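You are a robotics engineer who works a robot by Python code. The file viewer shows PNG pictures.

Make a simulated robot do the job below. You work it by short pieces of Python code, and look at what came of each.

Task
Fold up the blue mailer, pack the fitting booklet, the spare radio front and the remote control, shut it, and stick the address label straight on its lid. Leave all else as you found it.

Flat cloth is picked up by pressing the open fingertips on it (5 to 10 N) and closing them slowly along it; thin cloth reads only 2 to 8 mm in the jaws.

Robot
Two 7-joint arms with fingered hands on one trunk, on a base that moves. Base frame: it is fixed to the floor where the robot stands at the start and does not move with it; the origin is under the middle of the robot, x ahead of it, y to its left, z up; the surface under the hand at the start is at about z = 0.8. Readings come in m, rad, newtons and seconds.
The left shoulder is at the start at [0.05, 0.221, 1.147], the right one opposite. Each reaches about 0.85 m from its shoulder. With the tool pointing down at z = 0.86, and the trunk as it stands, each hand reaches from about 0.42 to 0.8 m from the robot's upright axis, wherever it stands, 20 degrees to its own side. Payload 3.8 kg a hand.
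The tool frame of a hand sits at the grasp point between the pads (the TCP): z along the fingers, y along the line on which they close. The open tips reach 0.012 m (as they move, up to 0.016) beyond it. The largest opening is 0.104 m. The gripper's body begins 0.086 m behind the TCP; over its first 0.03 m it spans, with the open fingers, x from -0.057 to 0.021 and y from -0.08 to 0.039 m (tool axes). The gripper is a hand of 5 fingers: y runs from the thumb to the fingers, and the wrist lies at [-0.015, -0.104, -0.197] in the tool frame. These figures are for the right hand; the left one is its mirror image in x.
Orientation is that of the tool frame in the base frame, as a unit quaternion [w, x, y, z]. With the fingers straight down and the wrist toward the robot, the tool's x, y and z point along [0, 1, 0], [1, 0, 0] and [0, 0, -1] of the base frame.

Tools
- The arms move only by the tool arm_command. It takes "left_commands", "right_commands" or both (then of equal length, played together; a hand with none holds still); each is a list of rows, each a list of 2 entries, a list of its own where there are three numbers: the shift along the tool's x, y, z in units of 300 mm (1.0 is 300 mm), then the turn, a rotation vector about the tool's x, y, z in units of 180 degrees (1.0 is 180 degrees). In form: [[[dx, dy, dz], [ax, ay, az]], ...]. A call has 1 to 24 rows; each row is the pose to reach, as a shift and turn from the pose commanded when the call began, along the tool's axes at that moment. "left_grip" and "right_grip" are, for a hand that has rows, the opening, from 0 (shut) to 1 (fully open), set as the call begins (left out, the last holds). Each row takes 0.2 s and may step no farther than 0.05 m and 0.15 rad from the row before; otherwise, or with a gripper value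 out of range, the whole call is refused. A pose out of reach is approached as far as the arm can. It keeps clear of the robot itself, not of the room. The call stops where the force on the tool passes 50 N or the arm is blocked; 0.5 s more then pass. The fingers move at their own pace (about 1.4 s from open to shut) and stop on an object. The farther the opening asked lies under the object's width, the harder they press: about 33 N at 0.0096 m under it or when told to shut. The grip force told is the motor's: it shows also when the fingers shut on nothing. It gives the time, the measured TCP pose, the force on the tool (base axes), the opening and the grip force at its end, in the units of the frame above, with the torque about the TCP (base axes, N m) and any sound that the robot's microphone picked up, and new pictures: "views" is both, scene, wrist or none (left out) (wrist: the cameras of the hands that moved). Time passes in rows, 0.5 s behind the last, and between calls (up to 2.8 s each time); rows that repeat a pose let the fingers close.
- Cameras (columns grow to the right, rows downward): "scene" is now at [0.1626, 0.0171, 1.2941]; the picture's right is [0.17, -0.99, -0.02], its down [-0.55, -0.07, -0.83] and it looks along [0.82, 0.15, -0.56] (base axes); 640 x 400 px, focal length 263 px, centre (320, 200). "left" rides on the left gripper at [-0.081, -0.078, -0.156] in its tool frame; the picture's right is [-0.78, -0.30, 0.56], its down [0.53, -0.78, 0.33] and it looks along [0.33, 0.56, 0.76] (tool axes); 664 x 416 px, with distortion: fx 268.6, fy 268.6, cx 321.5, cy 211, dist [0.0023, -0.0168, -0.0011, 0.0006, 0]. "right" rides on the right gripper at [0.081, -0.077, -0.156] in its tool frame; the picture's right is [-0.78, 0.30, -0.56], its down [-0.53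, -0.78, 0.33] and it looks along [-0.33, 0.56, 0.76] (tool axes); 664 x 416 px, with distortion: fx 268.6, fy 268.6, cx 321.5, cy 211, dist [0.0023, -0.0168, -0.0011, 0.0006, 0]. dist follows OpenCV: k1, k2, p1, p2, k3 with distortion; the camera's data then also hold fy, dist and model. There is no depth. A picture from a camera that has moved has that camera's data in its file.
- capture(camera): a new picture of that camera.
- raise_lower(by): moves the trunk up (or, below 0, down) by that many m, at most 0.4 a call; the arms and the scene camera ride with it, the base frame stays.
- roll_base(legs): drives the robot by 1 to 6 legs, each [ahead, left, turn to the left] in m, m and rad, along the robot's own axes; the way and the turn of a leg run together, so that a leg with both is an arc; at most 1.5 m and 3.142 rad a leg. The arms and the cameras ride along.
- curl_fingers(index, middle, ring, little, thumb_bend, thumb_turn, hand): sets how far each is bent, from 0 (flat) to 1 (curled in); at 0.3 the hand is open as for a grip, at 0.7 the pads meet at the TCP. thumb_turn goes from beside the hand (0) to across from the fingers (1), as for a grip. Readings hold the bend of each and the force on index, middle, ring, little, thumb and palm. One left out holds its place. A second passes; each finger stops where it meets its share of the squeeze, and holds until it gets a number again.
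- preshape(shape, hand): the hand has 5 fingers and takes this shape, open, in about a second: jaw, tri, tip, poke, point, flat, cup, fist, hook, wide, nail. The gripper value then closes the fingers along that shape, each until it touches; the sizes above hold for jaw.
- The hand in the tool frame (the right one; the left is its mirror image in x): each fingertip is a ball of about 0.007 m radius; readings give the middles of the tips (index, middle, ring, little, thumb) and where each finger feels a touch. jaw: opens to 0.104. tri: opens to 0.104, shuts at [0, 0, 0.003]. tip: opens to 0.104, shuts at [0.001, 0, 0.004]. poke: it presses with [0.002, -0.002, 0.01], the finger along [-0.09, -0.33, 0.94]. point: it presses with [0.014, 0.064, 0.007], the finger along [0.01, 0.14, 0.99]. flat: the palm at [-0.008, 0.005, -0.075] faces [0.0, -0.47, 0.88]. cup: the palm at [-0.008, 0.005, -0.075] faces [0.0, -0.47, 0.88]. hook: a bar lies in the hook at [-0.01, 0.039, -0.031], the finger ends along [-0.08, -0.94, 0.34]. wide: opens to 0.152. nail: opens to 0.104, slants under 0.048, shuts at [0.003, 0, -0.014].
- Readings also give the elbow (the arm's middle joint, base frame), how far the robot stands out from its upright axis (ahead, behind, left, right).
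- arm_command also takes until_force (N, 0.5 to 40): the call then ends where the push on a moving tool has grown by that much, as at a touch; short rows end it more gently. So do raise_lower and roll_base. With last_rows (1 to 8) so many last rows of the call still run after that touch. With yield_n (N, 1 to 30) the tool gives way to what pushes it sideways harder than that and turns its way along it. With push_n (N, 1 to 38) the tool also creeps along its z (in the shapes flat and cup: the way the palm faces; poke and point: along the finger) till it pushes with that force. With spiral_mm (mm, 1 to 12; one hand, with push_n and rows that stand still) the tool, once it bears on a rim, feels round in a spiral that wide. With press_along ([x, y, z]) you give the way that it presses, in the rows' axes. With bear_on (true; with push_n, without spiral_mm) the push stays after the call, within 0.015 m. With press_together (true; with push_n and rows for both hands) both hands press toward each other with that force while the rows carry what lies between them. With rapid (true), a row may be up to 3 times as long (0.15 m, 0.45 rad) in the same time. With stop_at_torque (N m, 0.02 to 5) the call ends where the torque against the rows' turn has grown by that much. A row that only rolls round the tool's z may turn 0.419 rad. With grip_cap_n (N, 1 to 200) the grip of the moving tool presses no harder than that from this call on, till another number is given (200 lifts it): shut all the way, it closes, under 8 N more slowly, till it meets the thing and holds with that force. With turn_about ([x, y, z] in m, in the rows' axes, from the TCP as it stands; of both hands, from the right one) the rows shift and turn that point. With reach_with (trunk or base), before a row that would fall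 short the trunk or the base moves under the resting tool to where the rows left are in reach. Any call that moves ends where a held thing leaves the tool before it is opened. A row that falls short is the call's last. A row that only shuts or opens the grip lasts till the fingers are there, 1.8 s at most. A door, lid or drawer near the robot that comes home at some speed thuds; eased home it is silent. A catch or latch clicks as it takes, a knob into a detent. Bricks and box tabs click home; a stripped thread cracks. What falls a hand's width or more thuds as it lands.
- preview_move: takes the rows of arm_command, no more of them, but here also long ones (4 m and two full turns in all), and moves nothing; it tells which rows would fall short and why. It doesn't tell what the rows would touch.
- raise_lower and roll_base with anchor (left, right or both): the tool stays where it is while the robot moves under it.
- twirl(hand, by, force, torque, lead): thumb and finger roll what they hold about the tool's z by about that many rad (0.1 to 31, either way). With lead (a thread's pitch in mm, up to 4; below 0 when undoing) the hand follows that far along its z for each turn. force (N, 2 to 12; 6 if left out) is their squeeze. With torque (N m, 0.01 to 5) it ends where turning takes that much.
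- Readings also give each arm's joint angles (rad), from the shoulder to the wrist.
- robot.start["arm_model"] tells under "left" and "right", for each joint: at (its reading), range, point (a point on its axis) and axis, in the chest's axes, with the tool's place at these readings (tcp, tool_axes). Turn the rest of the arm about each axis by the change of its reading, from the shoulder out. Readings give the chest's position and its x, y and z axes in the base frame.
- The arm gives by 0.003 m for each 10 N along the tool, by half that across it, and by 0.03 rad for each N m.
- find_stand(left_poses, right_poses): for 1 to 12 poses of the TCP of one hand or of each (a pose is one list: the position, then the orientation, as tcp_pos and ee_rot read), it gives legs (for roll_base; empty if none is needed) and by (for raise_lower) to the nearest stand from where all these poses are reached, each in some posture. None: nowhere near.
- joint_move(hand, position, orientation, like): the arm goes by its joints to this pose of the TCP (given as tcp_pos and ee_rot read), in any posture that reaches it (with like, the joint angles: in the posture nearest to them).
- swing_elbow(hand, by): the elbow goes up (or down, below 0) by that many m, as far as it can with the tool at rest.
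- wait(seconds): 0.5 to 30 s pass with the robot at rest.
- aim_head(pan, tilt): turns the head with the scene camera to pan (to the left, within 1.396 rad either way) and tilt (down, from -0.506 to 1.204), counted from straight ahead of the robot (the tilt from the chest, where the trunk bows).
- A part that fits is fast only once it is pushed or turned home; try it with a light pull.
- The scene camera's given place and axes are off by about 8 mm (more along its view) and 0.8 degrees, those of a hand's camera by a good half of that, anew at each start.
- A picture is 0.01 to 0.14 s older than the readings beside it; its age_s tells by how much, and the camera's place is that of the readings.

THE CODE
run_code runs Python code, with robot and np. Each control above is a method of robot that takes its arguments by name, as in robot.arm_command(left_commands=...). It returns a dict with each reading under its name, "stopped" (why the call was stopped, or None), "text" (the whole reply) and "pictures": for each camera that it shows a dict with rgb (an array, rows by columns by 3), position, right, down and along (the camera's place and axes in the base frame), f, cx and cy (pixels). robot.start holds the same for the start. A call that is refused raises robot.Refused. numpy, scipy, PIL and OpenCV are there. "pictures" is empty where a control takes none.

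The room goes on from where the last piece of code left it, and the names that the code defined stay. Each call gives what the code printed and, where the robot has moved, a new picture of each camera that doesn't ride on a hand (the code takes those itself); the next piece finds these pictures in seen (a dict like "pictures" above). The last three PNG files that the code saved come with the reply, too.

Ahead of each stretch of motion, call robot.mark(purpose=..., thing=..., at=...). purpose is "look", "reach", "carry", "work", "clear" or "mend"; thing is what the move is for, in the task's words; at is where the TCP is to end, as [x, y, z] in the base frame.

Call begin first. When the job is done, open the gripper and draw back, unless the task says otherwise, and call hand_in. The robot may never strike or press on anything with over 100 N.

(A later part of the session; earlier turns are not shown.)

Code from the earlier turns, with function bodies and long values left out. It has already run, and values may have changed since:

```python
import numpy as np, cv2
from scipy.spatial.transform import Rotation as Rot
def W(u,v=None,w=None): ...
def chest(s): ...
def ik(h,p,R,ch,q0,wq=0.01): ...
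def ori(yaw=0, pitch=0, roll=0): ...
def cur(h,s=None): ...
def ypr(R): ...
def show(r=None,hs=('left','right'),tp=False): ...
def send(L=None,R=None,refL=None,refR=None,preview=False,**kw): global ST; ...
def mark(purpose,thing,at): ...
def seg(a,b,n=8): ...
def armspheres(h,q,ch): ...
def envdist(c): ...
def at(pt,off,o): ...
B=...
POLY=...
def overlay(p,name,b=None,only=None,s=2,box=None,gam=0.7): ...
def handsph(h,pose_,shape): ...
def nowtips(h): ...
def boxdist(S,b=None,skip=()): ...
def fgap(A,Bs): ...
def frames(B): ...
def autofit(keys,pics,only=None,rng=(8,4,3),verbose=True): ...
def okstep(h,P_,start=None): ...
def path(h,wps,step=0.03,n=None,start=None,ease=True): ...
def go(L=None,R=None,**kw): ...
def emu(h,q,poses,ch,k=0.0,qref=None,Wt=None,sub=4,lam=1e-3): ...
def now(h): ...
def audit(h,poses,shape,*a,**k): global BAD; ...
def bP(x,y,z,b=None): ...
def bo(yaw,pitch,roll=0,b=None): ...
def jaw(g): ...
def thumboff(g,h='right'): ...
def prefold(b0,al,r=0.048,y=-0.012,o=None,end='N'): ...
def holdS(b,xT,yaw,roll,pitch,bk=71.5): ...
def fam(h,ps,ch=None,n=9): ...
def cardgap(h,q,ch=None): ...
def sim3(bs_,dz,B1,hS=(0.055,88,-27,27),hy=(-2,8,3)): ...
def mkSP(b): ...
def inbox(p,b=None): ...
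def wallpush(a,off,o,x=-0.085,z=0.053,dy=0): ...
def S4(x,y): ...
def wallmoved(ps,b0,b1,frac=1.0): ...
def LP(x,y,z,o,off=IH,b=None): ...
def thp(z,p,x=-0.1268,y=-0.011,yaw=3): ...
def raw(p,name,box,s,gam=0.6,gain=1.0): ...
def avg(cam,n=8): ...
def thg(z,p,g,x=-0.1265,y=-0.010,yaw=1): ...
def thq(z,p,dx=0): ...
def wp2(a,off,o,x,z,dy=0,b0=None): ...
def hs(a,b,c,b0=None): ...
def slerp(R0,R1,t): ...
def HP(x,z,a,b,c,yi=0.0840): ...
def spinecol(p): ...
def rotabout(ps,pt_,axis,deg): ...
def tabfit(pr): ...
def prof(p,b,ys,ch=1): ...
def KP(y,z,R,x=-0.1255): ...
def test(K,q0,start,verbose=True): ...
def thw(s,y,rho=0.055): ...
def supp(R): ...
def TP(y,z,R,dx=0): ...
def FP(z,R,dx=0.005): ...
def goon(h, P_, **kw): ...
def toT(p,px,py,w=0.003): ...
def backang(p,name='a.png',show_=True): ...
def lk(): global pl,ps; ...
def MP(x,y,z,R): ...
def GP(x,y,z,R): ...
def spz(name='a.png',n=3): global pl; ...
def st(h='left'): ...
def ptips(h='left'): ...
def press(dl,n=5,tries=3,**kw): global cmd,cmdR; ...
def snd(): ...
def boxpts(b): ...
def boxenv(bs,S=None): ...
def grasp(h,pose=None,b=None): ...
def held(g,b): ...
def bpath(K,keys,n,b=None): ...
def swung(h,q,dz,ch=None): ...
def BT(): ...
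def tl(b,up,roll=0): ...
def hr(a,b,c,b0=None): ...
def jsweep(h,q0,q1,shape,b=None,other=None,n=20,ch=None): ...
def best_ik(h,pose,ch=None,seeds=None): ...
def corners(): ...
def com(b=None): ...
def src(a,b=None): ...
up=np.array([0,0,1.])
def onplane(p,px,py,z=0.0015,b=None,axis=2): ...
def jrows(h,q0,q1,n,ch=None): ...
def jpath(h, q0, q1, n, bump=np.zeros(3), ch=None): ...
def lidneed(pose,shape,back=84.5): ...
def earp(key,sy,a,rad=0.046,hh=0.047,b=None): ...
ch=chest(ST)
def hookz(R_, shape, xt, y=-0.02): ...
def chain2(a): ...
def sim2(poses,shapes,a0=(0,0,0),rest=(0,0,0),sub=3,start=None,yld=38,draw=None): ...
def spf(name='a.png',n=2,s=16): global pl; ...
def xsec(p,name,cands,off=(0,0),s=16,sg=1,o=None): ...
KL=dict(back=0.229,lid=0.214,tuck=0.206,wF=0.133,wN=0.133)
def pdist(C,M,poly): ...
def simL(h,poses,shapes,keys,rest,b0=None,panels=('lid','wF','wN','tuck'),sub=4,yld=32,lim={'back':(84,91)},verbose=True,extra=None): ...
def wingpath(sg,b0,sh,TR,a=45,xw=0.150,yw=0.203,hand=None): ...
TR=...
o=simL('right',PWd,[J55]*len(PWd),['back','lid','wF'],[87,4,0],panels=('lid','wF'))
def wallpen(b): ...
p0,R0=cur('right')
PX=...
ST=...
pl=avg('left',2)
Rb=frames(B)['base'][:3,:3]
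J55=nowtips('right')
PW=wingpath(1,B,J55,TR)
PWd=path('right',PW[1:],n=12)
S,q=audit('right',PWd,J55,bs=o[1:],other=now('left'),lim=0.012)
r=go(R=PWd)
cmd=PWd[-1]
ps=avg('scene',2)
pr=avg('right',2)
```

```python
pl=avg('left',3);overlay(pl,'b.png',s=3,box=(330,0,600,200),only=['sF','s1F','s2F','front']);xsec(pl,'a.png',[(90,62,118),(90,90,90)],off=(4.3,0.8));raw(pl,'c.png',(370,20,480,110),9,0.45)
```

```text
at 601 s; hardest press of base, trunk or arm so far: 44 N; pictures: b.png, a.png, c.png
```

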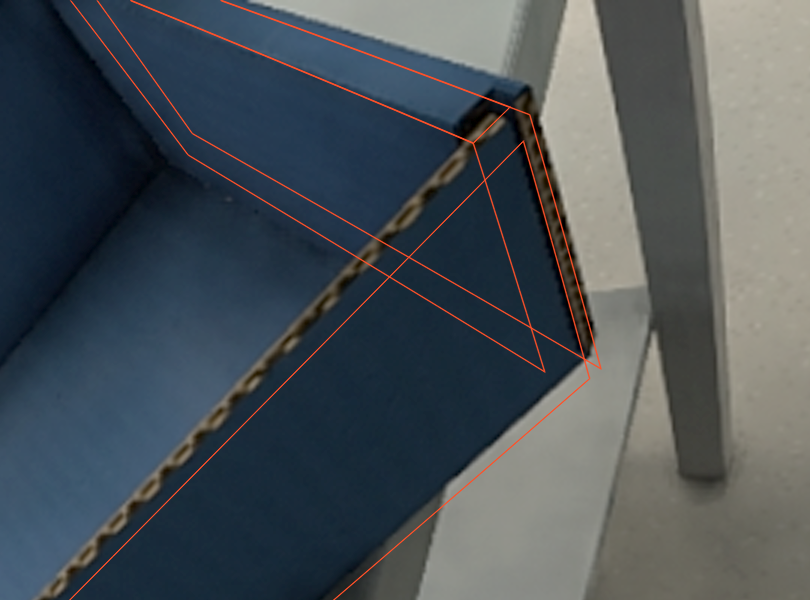

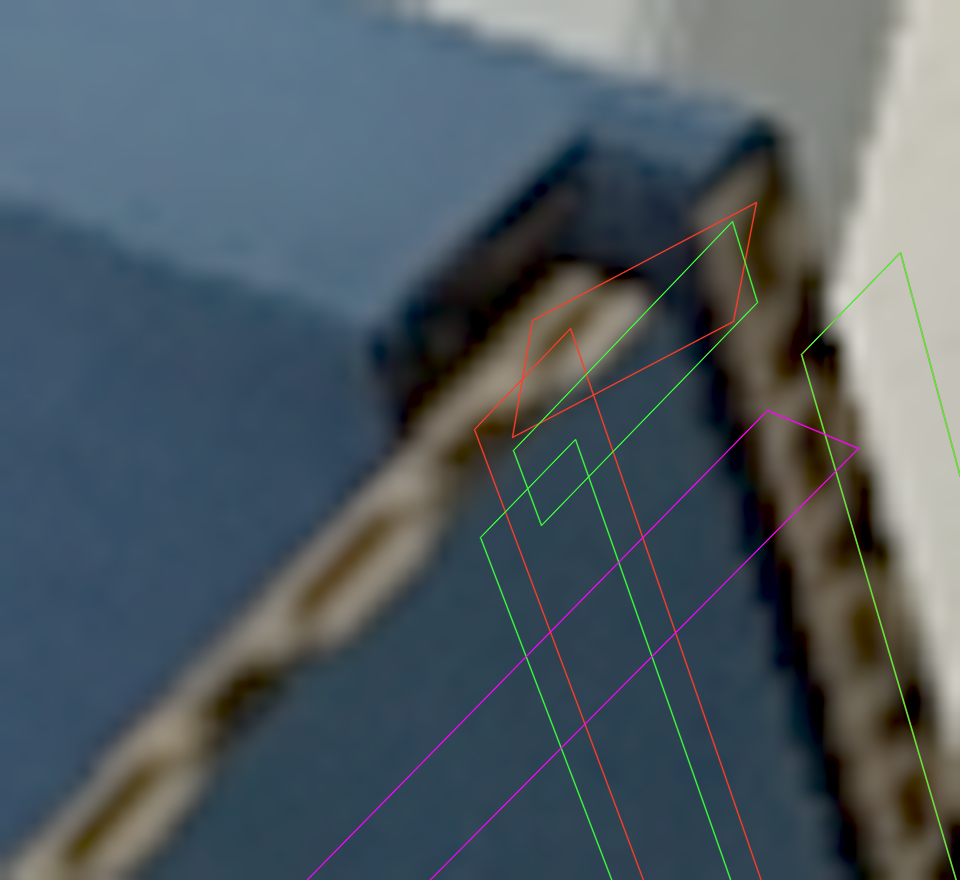

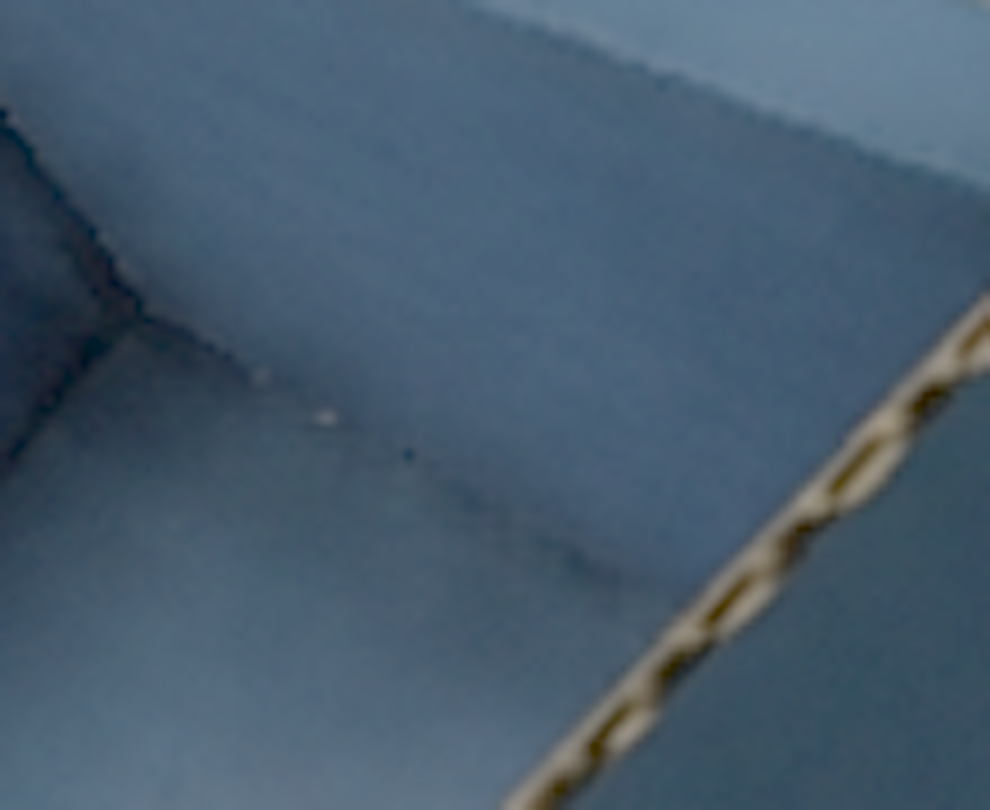

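```python
RS=hr(76,0,6);IXr=J55[0]
PS=path('right',[at(bP(0.102,0.040,0.128),IXr,hr(47,24,-3)),at(bP(0.124,0.012,0.12),IXr,hr(56,12,2)),at(bP(0.119,-0.008,0.102),IXr,hr(70,2,5)),at(bP(0.1115,-0.012,0.087),IXr,RS)],step=0.034,start=cmd)
print(len(PS));S,q=audit('right',PS[2:],J55,bs=dict(B,lid=-2,wF=97),other=now('left'),lim=0.012);assert not BAD
mark('reach','blue mailer side wall',PS[-1][0])
r=send(R=PS,refR=cmd);cmd=PS[-1];show();snd()
B.update(back=86,lid=-2,wF=98);ps=avg('scene',2);pl=avg('left',2);pr=avg('right',2)
autofit(['u','v','yaw','lid'],[ps,pl,pr],rng=(8,5,3),only=['base','front','lid','tuck','wN','sF']);st('right')
overlay(ps,'a.png',s=6,box=(240,20,440,220));overlay(pl,'b.png',s=3,box=(330,0,600,200));overlay(pr,'c.png',s=2)
```

```text
8
right err 0.000 {'front': (0.01, 'thumbtip', 5), 'sF': (0.007, 'f1tip', 5), 's1F': (0.007, 'f0tip', 5), 's2F': (0.007, 'f0tip', 5), 'other': (0.017, 'cam', 'wrist', 5)} min|j6| 1.80 limit j6 0.14 q [ 0.92 -0.01 -0.99  1.3   0.01 -1.86  1.98]
t 602.7 stopped: None []
  left [-0.2073  0.1253  0.0369] [-44.    1.1   8.4] F [ 2.8 -0.8 12.8] gap 0.0 ff [27.0, 2.1, 4.2, 0.0, 31.1, 0.0] elb [-0.62  0.15  0.27] [('left_touch', [[-0.0069, 0.0, 0.0037], [0.0095, -0.0029, 0.0041], [0.0256, -0.0053, -0.0003], None, [0.0012, -0.0044, 0.0026]])]
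  right [-0.2728 -0.0068  0.0909] [-43.   -1.   13.9] F [-0.3  0.2  0.3] gap 0.0576 ff [0.0, 0.0, 0.1, 0.0, 0.0, 0.1] elb [-0.49 -0.29  0.23] []
['t: 602.7', 'hardest press of base, trunk or arm so far: 44 N', 'stops so far: 1']
{'u': -0.1659, 'v': 0.0536, 'yaw': -125.9, 'lid': -2.6} n [81, 63, 31] med 0.46
tips [[108.7, -14.9, 86.3], [125.5, -16.9, 82.4], [142.3, -18.6, 82.2], [159.5, -18.5, 91.3], [106.2, -88.7, 86.5]]
touch []
at 603 s; hardest press of base, trunk or arm so far: 44 N; pictures: scene, a.png, b.png, c.png
```

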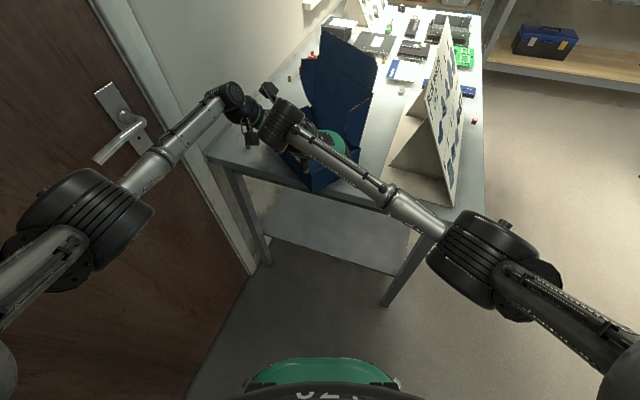

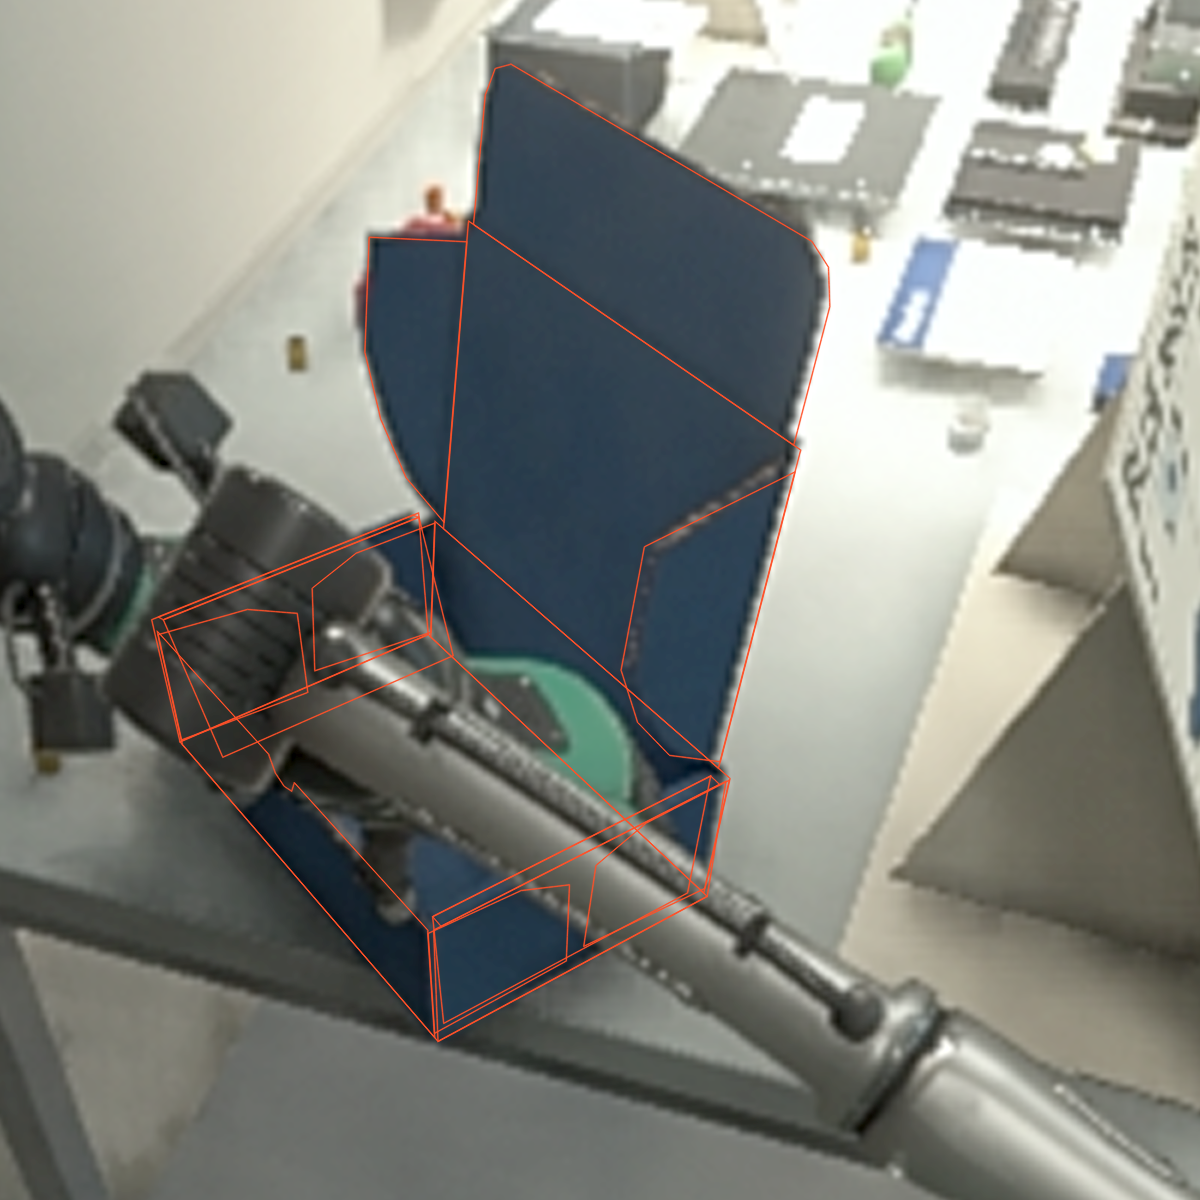

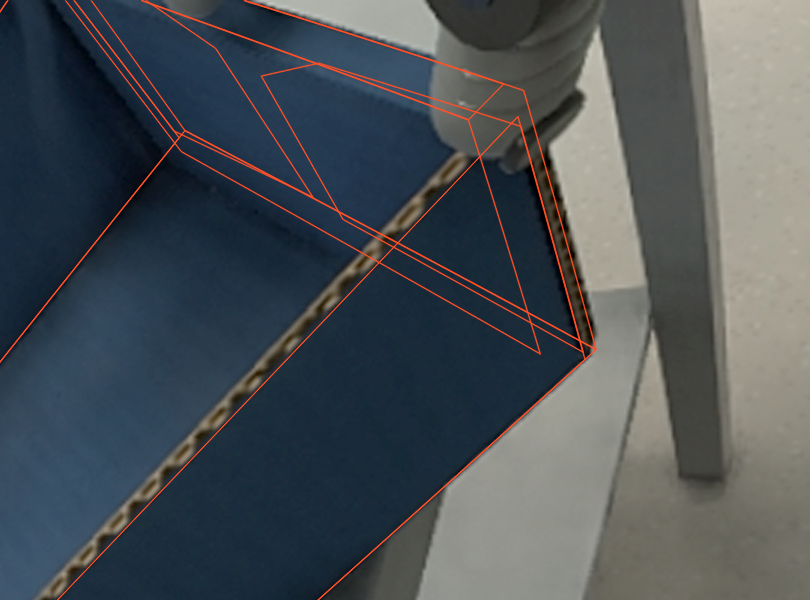

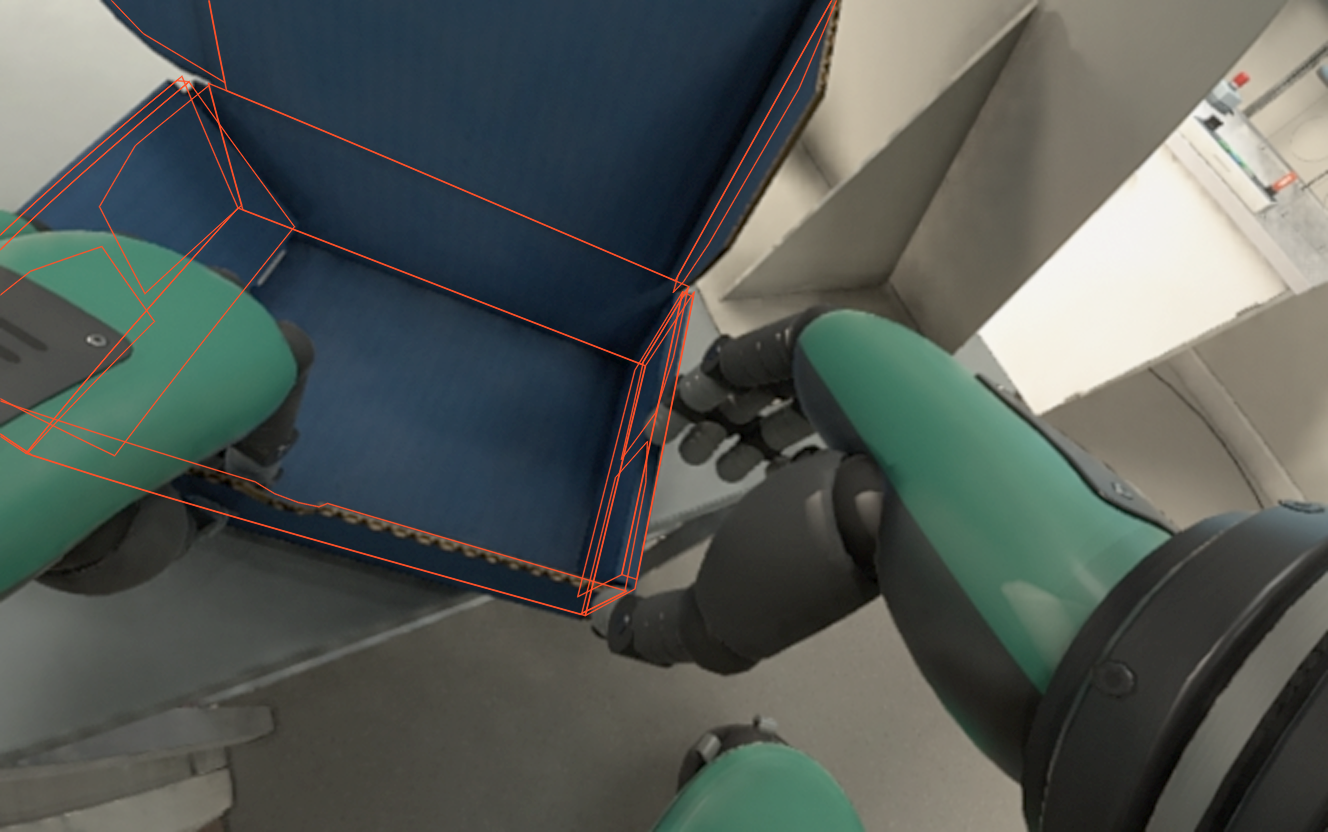

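```python
B['wF']=94;Rb=frames(B)['base'][:3,:3];bx,by,bz=Rb.T
p0,R0=cmd
PP=[(p0+0.002*bx-d*up,R0) for d in (0.005,0.011,0.018,0.026)]
mark('work','blue mailer side wall',PP[1][0])
r=send(R=PP,refR=cmd,until_force=11);show();st('right');snd()
pl=avg('left',2);raw(pl,'c.png',(370,0,520,130),7,0.45)
```

```text
t 604.0 stopped: stopped in row 3 (right hand): the force on the tool changed by as much as was asked; the commanded pose now lies on the row's line, as far along as the tool got []
  left [-0.2054  0.1263  0.0381] [-43.9   1.2   8.6] F [ 0.6 -0.2  1.9] gap 0.0 ff [24.6, 1.9, 4.1, 0.0, 29.9, 0.0] elb [-0.62  0.15  0.27] [('left_touch', [[-0.007, 0.0001, 0.0041], [0.0099, -0.0031, 0.0044], [0.0266, -0.0046, -0.0002], None, [-0.0003, -0.0041, 0.0017]])]
  right [-0.2726 -0.0078  0.0853] [-43.1  -1.   14.5] F [0.2 0.7 3.5] gap 0.0573 ff [3.2, 0.1, 0.0, 0.0, 0.0, 0.0] elb [-0.49 -0.3   0.23] [('right_touch', [[0.0017, 0.0383, 0.0104], None, None, None, None])]
tips [[109.5, -14.1, 80.8], [126.3, -16.2, 76.8], [143.0, -17.8, 76.3], [160.3, -17.9, 85.3], [106.8, -87.9, 80.8]]
touch [[112.7, -12.1, 73.5], None, None, None, None]
['t: 604.0', 'hardest press of base, trunk or arm so far: 44 N', 'stops so far: 1', "stopped in row 3 (right hand): the force on the tool changed by as much as was asked; the commanded pose now lies on the row's line, as far along as the tool got"]
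at 604 s; hardest press of base, trunk or arm so far: 44 N; pictures: scene, c.png
```

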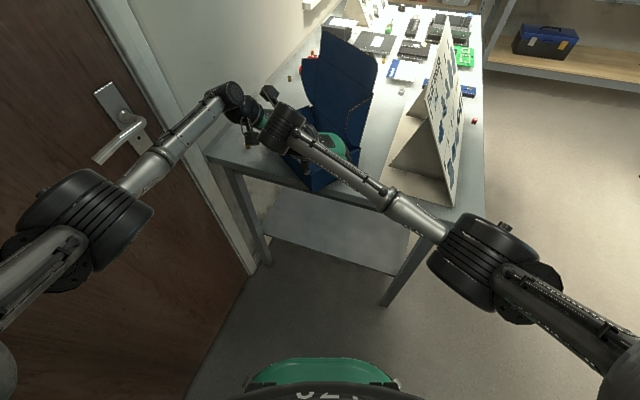

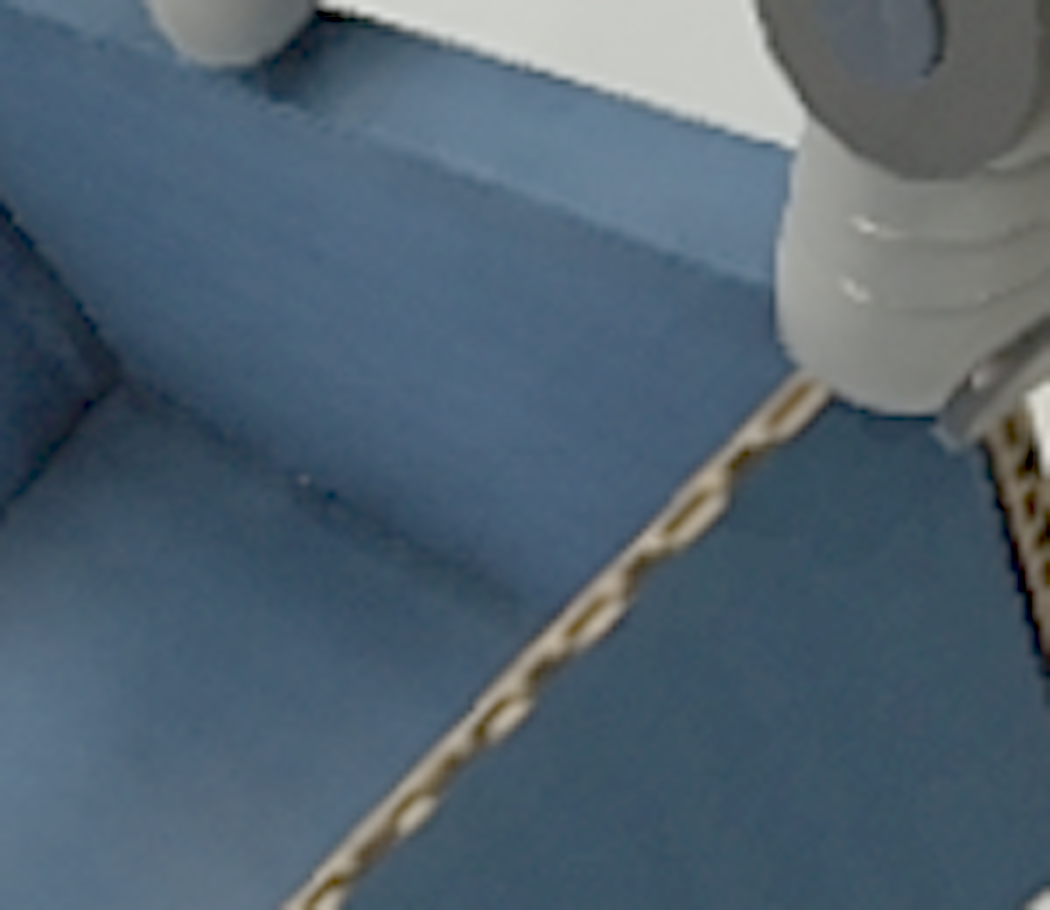

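```python
p0,R0=cur('right');pL,RL=cur('left')
gA=grasp('left');print(gA[0],ypr(gA[1]))
bN=dict(B,u=-0.148,v=0.05,yaw=-35)
RAr=bo(90,4,8,bN);pAr=bP(0.03,-0.0762,0.04,bN)
WR=(pAr+np.array([-0.1,-0.1,0.11]),bo(80,10,8,bN))
PR=[(p0-0.001*bx-d*up,R0) for d in (0.007,0.014,0.014,0.014)]+path('right',[(p0+0.03*up+0.005*bx,R0),(np.array([-0.31,-0.07,0.15]),ori(-15,3,12)),WR],start=(p0-0.014*up,R0))
print(len(PR))
K1=[[B['u'],B['v'],B['yaw']],[-0.172,0.05,-95],[-0.165,0.05,-62],[bN['u'],bN['v'],bN['yaw']]]
bs=bpath(K1,['u','v','yaw'],16);rel=np.interp(np.arange(16),[-1,4],[0,18])
PL=[(held(gA,b)[0]+0.0005*up,Rot.from_euler('z',a,degrees=True).as_matrix()@held(gA,b)[1]) for b,a in zip(bs,rel)]
print(okstep('left',PL),ypr(PL[-1][1]))
SR,qR=audit('right',PR[5:],J55,other=now('left'))
S,q=audit('left',PL,nowtips('left'),bs=bs,other=SR,skip=('front',));boxenv(bs,SR)
SA,qA=audit('right',path('right',[(pAr+0.055*up,RAr),(pAr,RAr)],start=WR),jaw(0.33),bs=bN,q0=qR)
PN=path('left',[(PL[-1][0]+0.07*up,PL[-1][1]),(bP(-0.105,-0.03,0.11,bN),hs(88,0,-88,bN)),(bP(-0.105,-0.03,0.03,bN),hs(88,0,-88,bN))],start=PL[-1]);S,q=audit('left',PN,jaw(0.45),bs=bN,q0=q,skip=('front',))
PWn=wingpath(-1,bN,J55,TR);P_=path('left',[(bP(-0.12,-0.03,0.11,bN),hs(85,0,-80,bN)),(bP(-0.203,0.02,0.134,bN),hs(51,0,-20,bN))]+PWn,start=PN[-1]);S,q=audit('left',P_,J55,bs=bN,q0=q,other=SA,skip=('wN','lid','sN','s1N','s2N'))
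```

```text
[-0.03574374 -0.07461552  0.0366    ] [82.   1.2  8.6]
22
False [65.   1.2  8.6]
right err 0.000 {'card': (0.026, 'palm', 16), 'other': (0.033, 'cam', 'wrist', 0)} min|j6| 0.95 limit j6 0.08 q [ 0.84  0.9  -0.89  1.97  0.87 -0.95  0.55]
left err 0.060 {'other': (-0.041, 'wrist', 'mcp', 15)} min|j6| 0.91 limit j2 0.00 q [ 1.29 -0.4  -0.82  0.07 -0.07 -1.34  1.47]
box {'rib': (0.073, 12), 'post': (0.045, 1), 'wall': (0.126, 10), 'handle': (0.165, 15), 'card': (0.112, 0), 'arm': (0.054, 0)}
right err 0.000 {'card': (-0.015, 'wrist', 4)} min|j6| 0.82 limit j4 0.66 q [ 1.06  0.31 -1.    0.94  1.17 -0.82 -0.19]
left err 1.141 {'sN': (0.006, 'thumbtip', 21), 's1N': (0.012, 'thumbtip', 20), 's2N': (0.006, 'f1tip', 22), 'wall': (0.002, 'elbow', 2)} min|j6| 0.54 limit j1 0.00 q [-1.15 -0.4  -2.57  0.03 -2.86 -2.01  3.  ]
left err 1.184 {'handle': (0.032, 'palm', 15)} min|j6| 2.01 limit j1 0.00 q [-1.15 -0.4  -2.57  0.03 -2.86 -2.01  3.  ]
at 604 s; hardest press of base, trunk or arm so far: 44 N; pictures: none, as the robot has not moved
```

```python
def clr(h,pose,shape,q0):
    q,e1,e2=ik(h,W(pose[0]),BT()@pose[1],ch,np.array(q0))
    S=[s for s in armspheres(h,q,ch) if s[2] in ('upper','elbow','fore','wrist')]+handsph(h,pose,shape);D={}
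    for c,r_,n in S:
        for k,d in envdist(c).items():
            if k!='table' and (k not in D or d-r_<D[k][0]): D[k]=(round(float(d-r_),3),n)
    return round(e1+0.2*e2,3),min([(v[0],k,v[1]) for k,v in D.items()]),q,S
ch=chest(ST)
for x,pt,rl in [(0.045,0,18),(0.045,0,8),(0.05,-6,8),(0.05,-8,4)]:
    e,c,q,_=clr('right',(bP(x,-0.076,0.04),bo(90,pt,rl)),jaw(0.1),ST['right_joint angles']);print(x,pt,rl,e,c,q.round(2))
TR2=[(-12,84,18,0,0.003),(14,102,18,5,0.003),(32,114,20,12,0.002),(58,115,23,12,0),(85,104,26,6,-0.002),(110,90,30,0,-0.003),(138,75,34,-6,-0.004)]
for u,v,yaw in [(-0.19,0.02,-50),(-0.18,0.04,-50),(-0.17,0.04,-42),(-0.19,0.03,-60),(-0.17,0.06,-42)]:
    b=dict(B,u=u,v=v,yaw=yaw);print(u,v,yaw,'spine',bP(-0.112,0,0,b).round(3))
    e,c,q,SA=clr('right',(bP(0.05,-0.076,0.04,b),bo(99,-6,8,b)),jaw(0.1),[0.9,0.7,-1.0,1.4,0.9,-1.0,0.3]);print('  R',e,c,q.round(2))
    e,c,q,_=clr('left',(bP(-0.105,-0.025,0.03,b),hs(90,0,-88,b)),jaw(0.3),[0.9,0.3,-0.8,1.2,0.8,-1.3,-0.3]);print('  Lp',e,c,q.round(2))
    Pn=wingpath(-1,b,J55,TR2)
    for p in [(Pn[0][0]-0.04*frames(b)['base'][:3,0],Pn[0][1]),Pn[3],Pn[-1]]:
        e,c,q,S=clr('left',p,J55,[0.6,0.4,-0.7,1.7,0.1,-1.3,1.5]);print('  Lw',e,c,q.round(2),fgap(S,SA))
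```

```text
0.045 0 18 0.0 (0.149, 'handle', 'cam') [ 0.97 -0.2  -1.04  0.89 -0.05 -1.52  2.  ]
0.045 0 8 0.0 (0.137, 'handle', 'cam') [ 1.1  -0.37 -1.    0.54  0.01 -1.51  1.87]
0.05 -6 8 0.0 (0.156, 'handle', 'cam') [ 1.07 -0.29 -0.95  0.68  0.07 -1.53  1.82]
0.05 -8 4 0.0 (0.157, 'handle', 'wrist') [ 1.15 -0.37 -0.9   0.48  0.11 -1.5   1.75]
-0.19 0.02 -50 spine [-0.262  0.106  0.002]
  R 0.0 (-0.006, 'card', 'wrist') [ 1.    0.44 -1.02  1.24  1.02 -1.03  0.14]
  Lp 0.0 (0.058, 'handle', 'wrist') [ 0.85  0.32 -0.63  1.1   1.13 -1.22 -0.88]
  Lw 0.0 (0.037, 'handle', 'wrist') [ 0.54  0.58 -0.45  1.64  0.35 -0.9   1.46] (0.203, 'thumbtip', 'mcp')
  Lw 0.0 (0.131, 'handle', 'mcp') [ 0.45  0.37 -0.53  1.83 -0.01 -1.27  1.83] (0.119, 'cam', 'cam')
  Lw 0.0 (0.161, 'handle', 'mcp') [ 0.64  0.26 -0.67  1.59 -0.21 -1.16  1.85] (0.061, 'wrist', 'cam')
-0.18 0.04 -50 spine [-0.252  0.126  0.002]
  R 0.0 (0.011, 'card', 'wrist') [ 1.04  0.36 -1.02  1.12  1.02 -1.02  0.1 ]
  Lp 0.0 (0.047, 'handle', 'wrist') [ 0.9   0.3  -0.61  0.99  1.14 -1.22 -0.96]
  Lw 0.0 (0.021, 'handle', 'wrist') [ 0.58  0.58 -0.45  1.56  0.4  -0.87  1.41] (0.203, 'thumbtip', 'mcp')
  Lw 0.0 (0.116, 'handle', 'mcp') [ 0.48  0.38 -0.5   1.78  0.04 -1.23  1.8 ] (0.119, 'cam', 'cam')
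  Lw 0.0 (0.151, 'handle', 'mcp') [ 0.66  0.27 -0.64  1.53 -0.17 -1.12  1.82] (0.06, 'wrist', 'cam')
-0.17 0.04 -42 spine [-0.253  0.115  0.002]
  R 0.0 (0.002, 'card', 'fore') [ 1.09  0.27 -0.96  0.89  1.14 -1.04 -0.22]
  Lp 0.0 (0.059, 'handle', 'wrist') [ 0.86  0.32 -0.64  1.1   1.07 -1.15 -0.74]
  Lw 0.0 (0.044, 'handle', 'cuff') [ 0.51  0.54 -0.43  1.68  0.18 -0.99  1.61] (0.203, 'thumbtip', 'mcp')
  Lw 0.0 (0.135, 'handle', 'mcp') [ 0.49  0.3  -0.55  1.78 -0.13 -1.35  1.95] (0.119, 'cam', 'cam')
  Lw 0.0 (0.159, 'handle', 'mcp') [ 0.69  0.21 -0.69  1.5  -0.29 -1.24  1.96] (0.064, 'wrist', 'cam')
-0.19 0.03 -60 spine [-0.246  0.127  0.002]
  R 0.0 (0.017, 'card', 'wrist') [ 0.97  0.43 -1.04  1.33  0.84 -1.06  0.45]
  Lp 0.0 (0.05, 'handle', 'wrist') [ 0.99  0.23 -0.58  0.79  1.19 -1.31 -1.22]
  Lw 0.0 (-0.005, 'handle', 'wrist') [ 0.69  0.55 -0.46  1.38  0.68 -0.78  1.06] (0.203, 'thumbtip', 'mcp')
  Lw 0.0 (0.099, 'handle', 'wrist') [ 0.51  0.45 -0.48  1.73  0.24 -1.11  1.62] (0.118, 'wrist', 'cam')
  Lw 0.0 (0.137, 'handle', 'fore') [ 0.66  0.32 -0.62  1.54 -0.   -0.99  1.65] (0.055, 'wrist', 'cam')
-0.17 0.06 -42 spine [-0.253  0.135  0.002]
  R 0.0 (0.013, 'card', 'fore') [ 1.12  0.2  -0.96  0.8   1.13 -1.02 -0.23]
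  Lp 0.0 (0.042, 'handle', 'wrist') [ 0.87  0.33 -0.62  1.06  1.09 -1.16 -0.8 ]
  Lw 0.0 (0.025, 'handle', 'cuff') [ 0.52  0.56 -0.42  1.65  0.23 -0.96  1.58] (0.203, 'thumbtip', 'mcp')
  Lw 0.0 (0.118, 'handle', 'mcp') [ 0.49  0.33 -0.52  1.77 -0.09 -1.32  1.92] (0.119, 'cam', 'cam')
  Lw 0.0 (0.144, 'handle', 'mcp') [ 0.69  0.24 -0.66  1.49 -0.26 -1.21  1.94] (0.063, 'wrist', 'cam')
at 604 s; hardest press of base, trunk or arm so far: 44 N; pictures: none, as the robot has not moved
```

```python
bN=dict(B,u=-0.177,v=0.03,yaw=-49)
RAr=bo(86,-3,-6,bN);pAr=bP(0.04,-0.0762,0.04,bN)
WR=(np.array([-0.33,-0.26,0.15]),ori(25,8,-4))
PR=[(p0-0.001*bx-d*up,R0) for d in (0.007,0.014,0.014,0.014)]+path('right',[(p0+0.025*up+0.005*bx,R0),(np.array([-0.315,-0.09,0.14]),ori(-22,3,10)),WR],start=(p0-0.014*up,R0))
print(len(PR))
K1=[[B['u'],B['v'],B['yaw']],[-0.175,0.048,-100],[-0.178,0.04,-72],[bN['u'],bN['v'],bN['yaw']]]
bs=bpath(K1,['u','v','yaw'],16);rel=np.interp(np.arange(16),[-1,9],[0,16])
PL=[(held(gA,b)[0]+0.0005*up,Rot.from_euler('z',a,degrees=True).as_matrix()@held(gA,b)[1]) for b,a in zip(bs,rel)]
print(okstep('left',PL),ypr(PL[-1][1]),PL[-1][0])
SR,qR=audit('right',PR[5:],J55,other=now('left'))
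S,q=audit('left',PL,nowtips('left'),bs=bs,other=SR,skip=('front',));boxenv(bs,SR)
SA,qA=audit('right',path('right',[(pAr+0.055*up+[-0.01,0,0],RAr),(pAr,RAr)],start=WR),jaw(0.33),bs=bN,q0=qR)
PN=path('left',[(PL[-1][0]+0.06*up,PL[-1][1]),(bP(-0.1,-0.03,0.11,bN),hs(88,0,-88,bN)),(bP(-0.1,-0.03,0.03,bN),hs(88,0,-88,bN))],start=PL[-1]);S,q=audit('left',PN,jaw(0.45),bs=bN,q0=q,skip=('front',))
PWn=wingpath(-1,bN,J55,TR2);P_=path('left',[(bP(-0.12,-0.03,0.11,bN),hs(85,0,-80,bN)),(bP(-0.2,0.02,0.134,bN),hs(51,15,-20,bN))]+PWn,start=PN[-1]);S,q=audit('left',P_,J55,bs=bN,q0=q,other=SA,skip=('wN','lid','sN','s1N','s2N'))
```

```text
19
True [49.   1.2  8.6] [-0.25676305  0.00802395  0.0386    ]
right err 0.000 {'other': (0.033, 'cam', 'wrist', 0)} min|j6| 1.20 limit j6 0.03 q [ 0.62  1.3  -0.82  2.44  0.52 -1.2   1.06]
left err 0.000 {} min|j6| 0.92 limit j2 0.33 q [ 0.89 -0.07 -0.91  1.08 -0.1  -1.62  1.22]
box {'rib': (0.057, 15), 'post': (0.045, 2), 'wall': (0.138, 10), 'handle': (0.178, 15), 'card': (0.112, 0), 'arm': (0.178, 9)}
right err 0.000 {'card': (0.038, 'f3', 1), 'front': (0.012, 'f2tip', 9)} min|j6| 1.14 limit j4 0.15 q [ 0.99  0.35 -1.08  1.31  0.54 -1.14  0.54]
left err 0.000 {'eFN': (0.011, 'thumbtip', 21), 'sN': (0.001, 'thumbtip', 21), 's1N': (0.007, 'thumbtip', 20), 's2N': (0.01, 'thumbtip', 20)} min|j6| 1.15 limit j6 0.27 q [ 0.89  0.33 -0.69  1.05  1.21 -1.15 -0.9 ]
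left err 0.000 {'handle': (0.009, 'wrist', 12), 'other': (-0.002, 'wrist', 'cam', 28)} min|j6| 0.87 limit j2 0.35 q [ 0.51 -0.06 -0.32  1.52 -0.42 -1.05  1.52]
at 604 s; hardest press of base, trunk or arm so far: 44 N; pictures: none, as the robot has not moved
```

```python
WR=(np.array([-0.32,-0.25,0.14]),ori(25,8,-4))
PR1=[(p0-0.0008*bx-d*up,R0) for d in (0.007,0.013,0.013,0.013)]
PR2=path('right',[(p0+0.022*up+0.006*bx,R0),(np.array([-0.305,-0.09,0.135]),ori(-22,12,14)),WR],start=(p0-0.004*up,R0))
SR,qR=audit('right',PR2,J55,other=now('left'));assert not BAD
mark('work','blue mailer side wall',p0)
r=send(R=PR1);show(hs=('right',));st('right');snd()
cmd=PR1[-1]
n0=6;PLf=[(pL,RL)]*n0+PL;print(len(PLf),len(PR2))
S,q=audit('left',PLf[:len(PR2)],nowtips('left'),other={i:handsph('right',p,J55) for i,p in enumerate(PR2)},skip=('front',))
for i in range(n0,len(PR2)): print(i,{k:v for k,v in boxdist(handsph('right',PR2[i],J55),bs[i-n0]).items() if v[0]<0.04},end=' ')
```

```text
right err 0.000 {'card': (0.047, 'f2', 14), 'other': (0.025, 'cam', 'wrist', 0)} min|j6| 1.19 limit j6 0.06 q [ 0.75  1.26 -0.97  2.39  0.5  -1.19  1.07]
t 605.0 stopped: None []
  right [-0.2728 -0.007   0.083 ] [-43.1   0.6  15. ] F [-4.  -3.3 24.3] gap 0.0576 ff [24.4, 0.0, 0.0, 0.0, 0.0, 0.0] elb [-0.49 -0.29  0.23] [('right_mean force', [-4.45, -0.81, 23.12]), ('right_touch', [[0.0036, 0.0388, 0.0112], None, None, None, None])]
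tips [[109.1, -14.6, 79.6], [125.9, -16.7, 75.3], [142.6, -18.5, 74.8], [160.0, -18.9, 83.6], [105.9, -88.4, 77.5]]
touch [[110.4, -11.7, 72.0], None, None, None, None]
['t: 605.0', 'hardest press of base, trunk or arm so far: 44 N', 'stops so far: 1']
22 15
left err 0.000 {'other': (0.026, 'wrist', 'cam', 0)} min|j6| 0.91 limit j2 0.63 q [ 0.82  0.28 -0.9   1.37  0.2  -1.25  0.66]
6 {} 7 {} 8 {} 9 {} 10 {} 11 {} 12 {} 13 {} 14 {}
at 605 s; hardest press of base, trunk or arm so far: 44 N; pictures: scene
```

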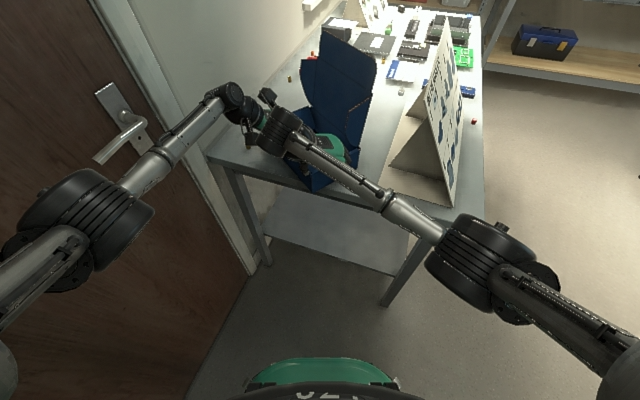

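```python
n0=5;PLf=[(pL,RL)]*n0+PL
PR2=[(p0+0.002*up,R0)]+PR2
mark('carry','blue mailer',PL[-1][0])
r=send(L=PLf,R=PR2,refR=cmd);cmdL=PL[-1];show();snd()
B.update(bN);ps=avg('scene',3);pl=avg('left',2);pr=avg('right',2)
autofit(['u','v','yaw','lid'],[ps,pl,pr],rng=(14,8,5,3),only=['base','front','lid','tuck','wN','sF','wF']);st('left')
overlay(ps,'a.png',s=6,box=(240,20,440,220));overlay(pl,'b.png',s=2);overlay(pr,'c.png',s=2)
```

```text
t 610.1 stopped: None []
  left [-0.2561  0.009   0.0382] [48.7  1.1  9. ] F [-0.4  1.3  5.6] gap 0.0 ff [22.6, 1.9, 6.3, 0.6, 30.9, 0.1] elb [-0.62  0.05  0.23] [('left_touch', [[-0.0061, -0.0025, 0.0043], [0.0106, -0.0035, 0.0036], [0.0294, -0.0035, 0.0], [0.0435, -0.0054, -0.0125], [0.0009, -0.0053, 0.0028]])]
  right [-0.3217 -0.2489  0.1398] [25.   7.3 -3.5] F [ 0.4 -0.2 -0.2] gap 0.0576 ff [0.0, 0.1, 0.0, 0.0, 0.0, 0.0] elb [-0.52 -0.63  0.33] []
['t: 610.1', 'hardest press of base, trunk or arm so far: 44 N', 'stops so far: 1']
{'u': -0.1838, 'v': 0.045, 'yaw': -38.6, 'lid': -3.3} n [65, 74, 68] med 0.6
tips [[-28.7, -71.9, 32.0], [-45.3, -68.7, 34.4], [-62.2, -71.0, 40.8], [-75.4, -70.9, 56.1], [-36.4, -82.9, 32.9]]
touch [[-28.9, -75.9, 31.5], [-45.3, -76.1, 34.7], [-63.3, -75.3, 41.2], [-75.3, -76.9, 55.8], [-35.7, -78.4, 34.0]]
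at 610 s; hardest press of base, trunk or arm so far: 44 N; pictures: scene, a.png, b.png, c.png
```

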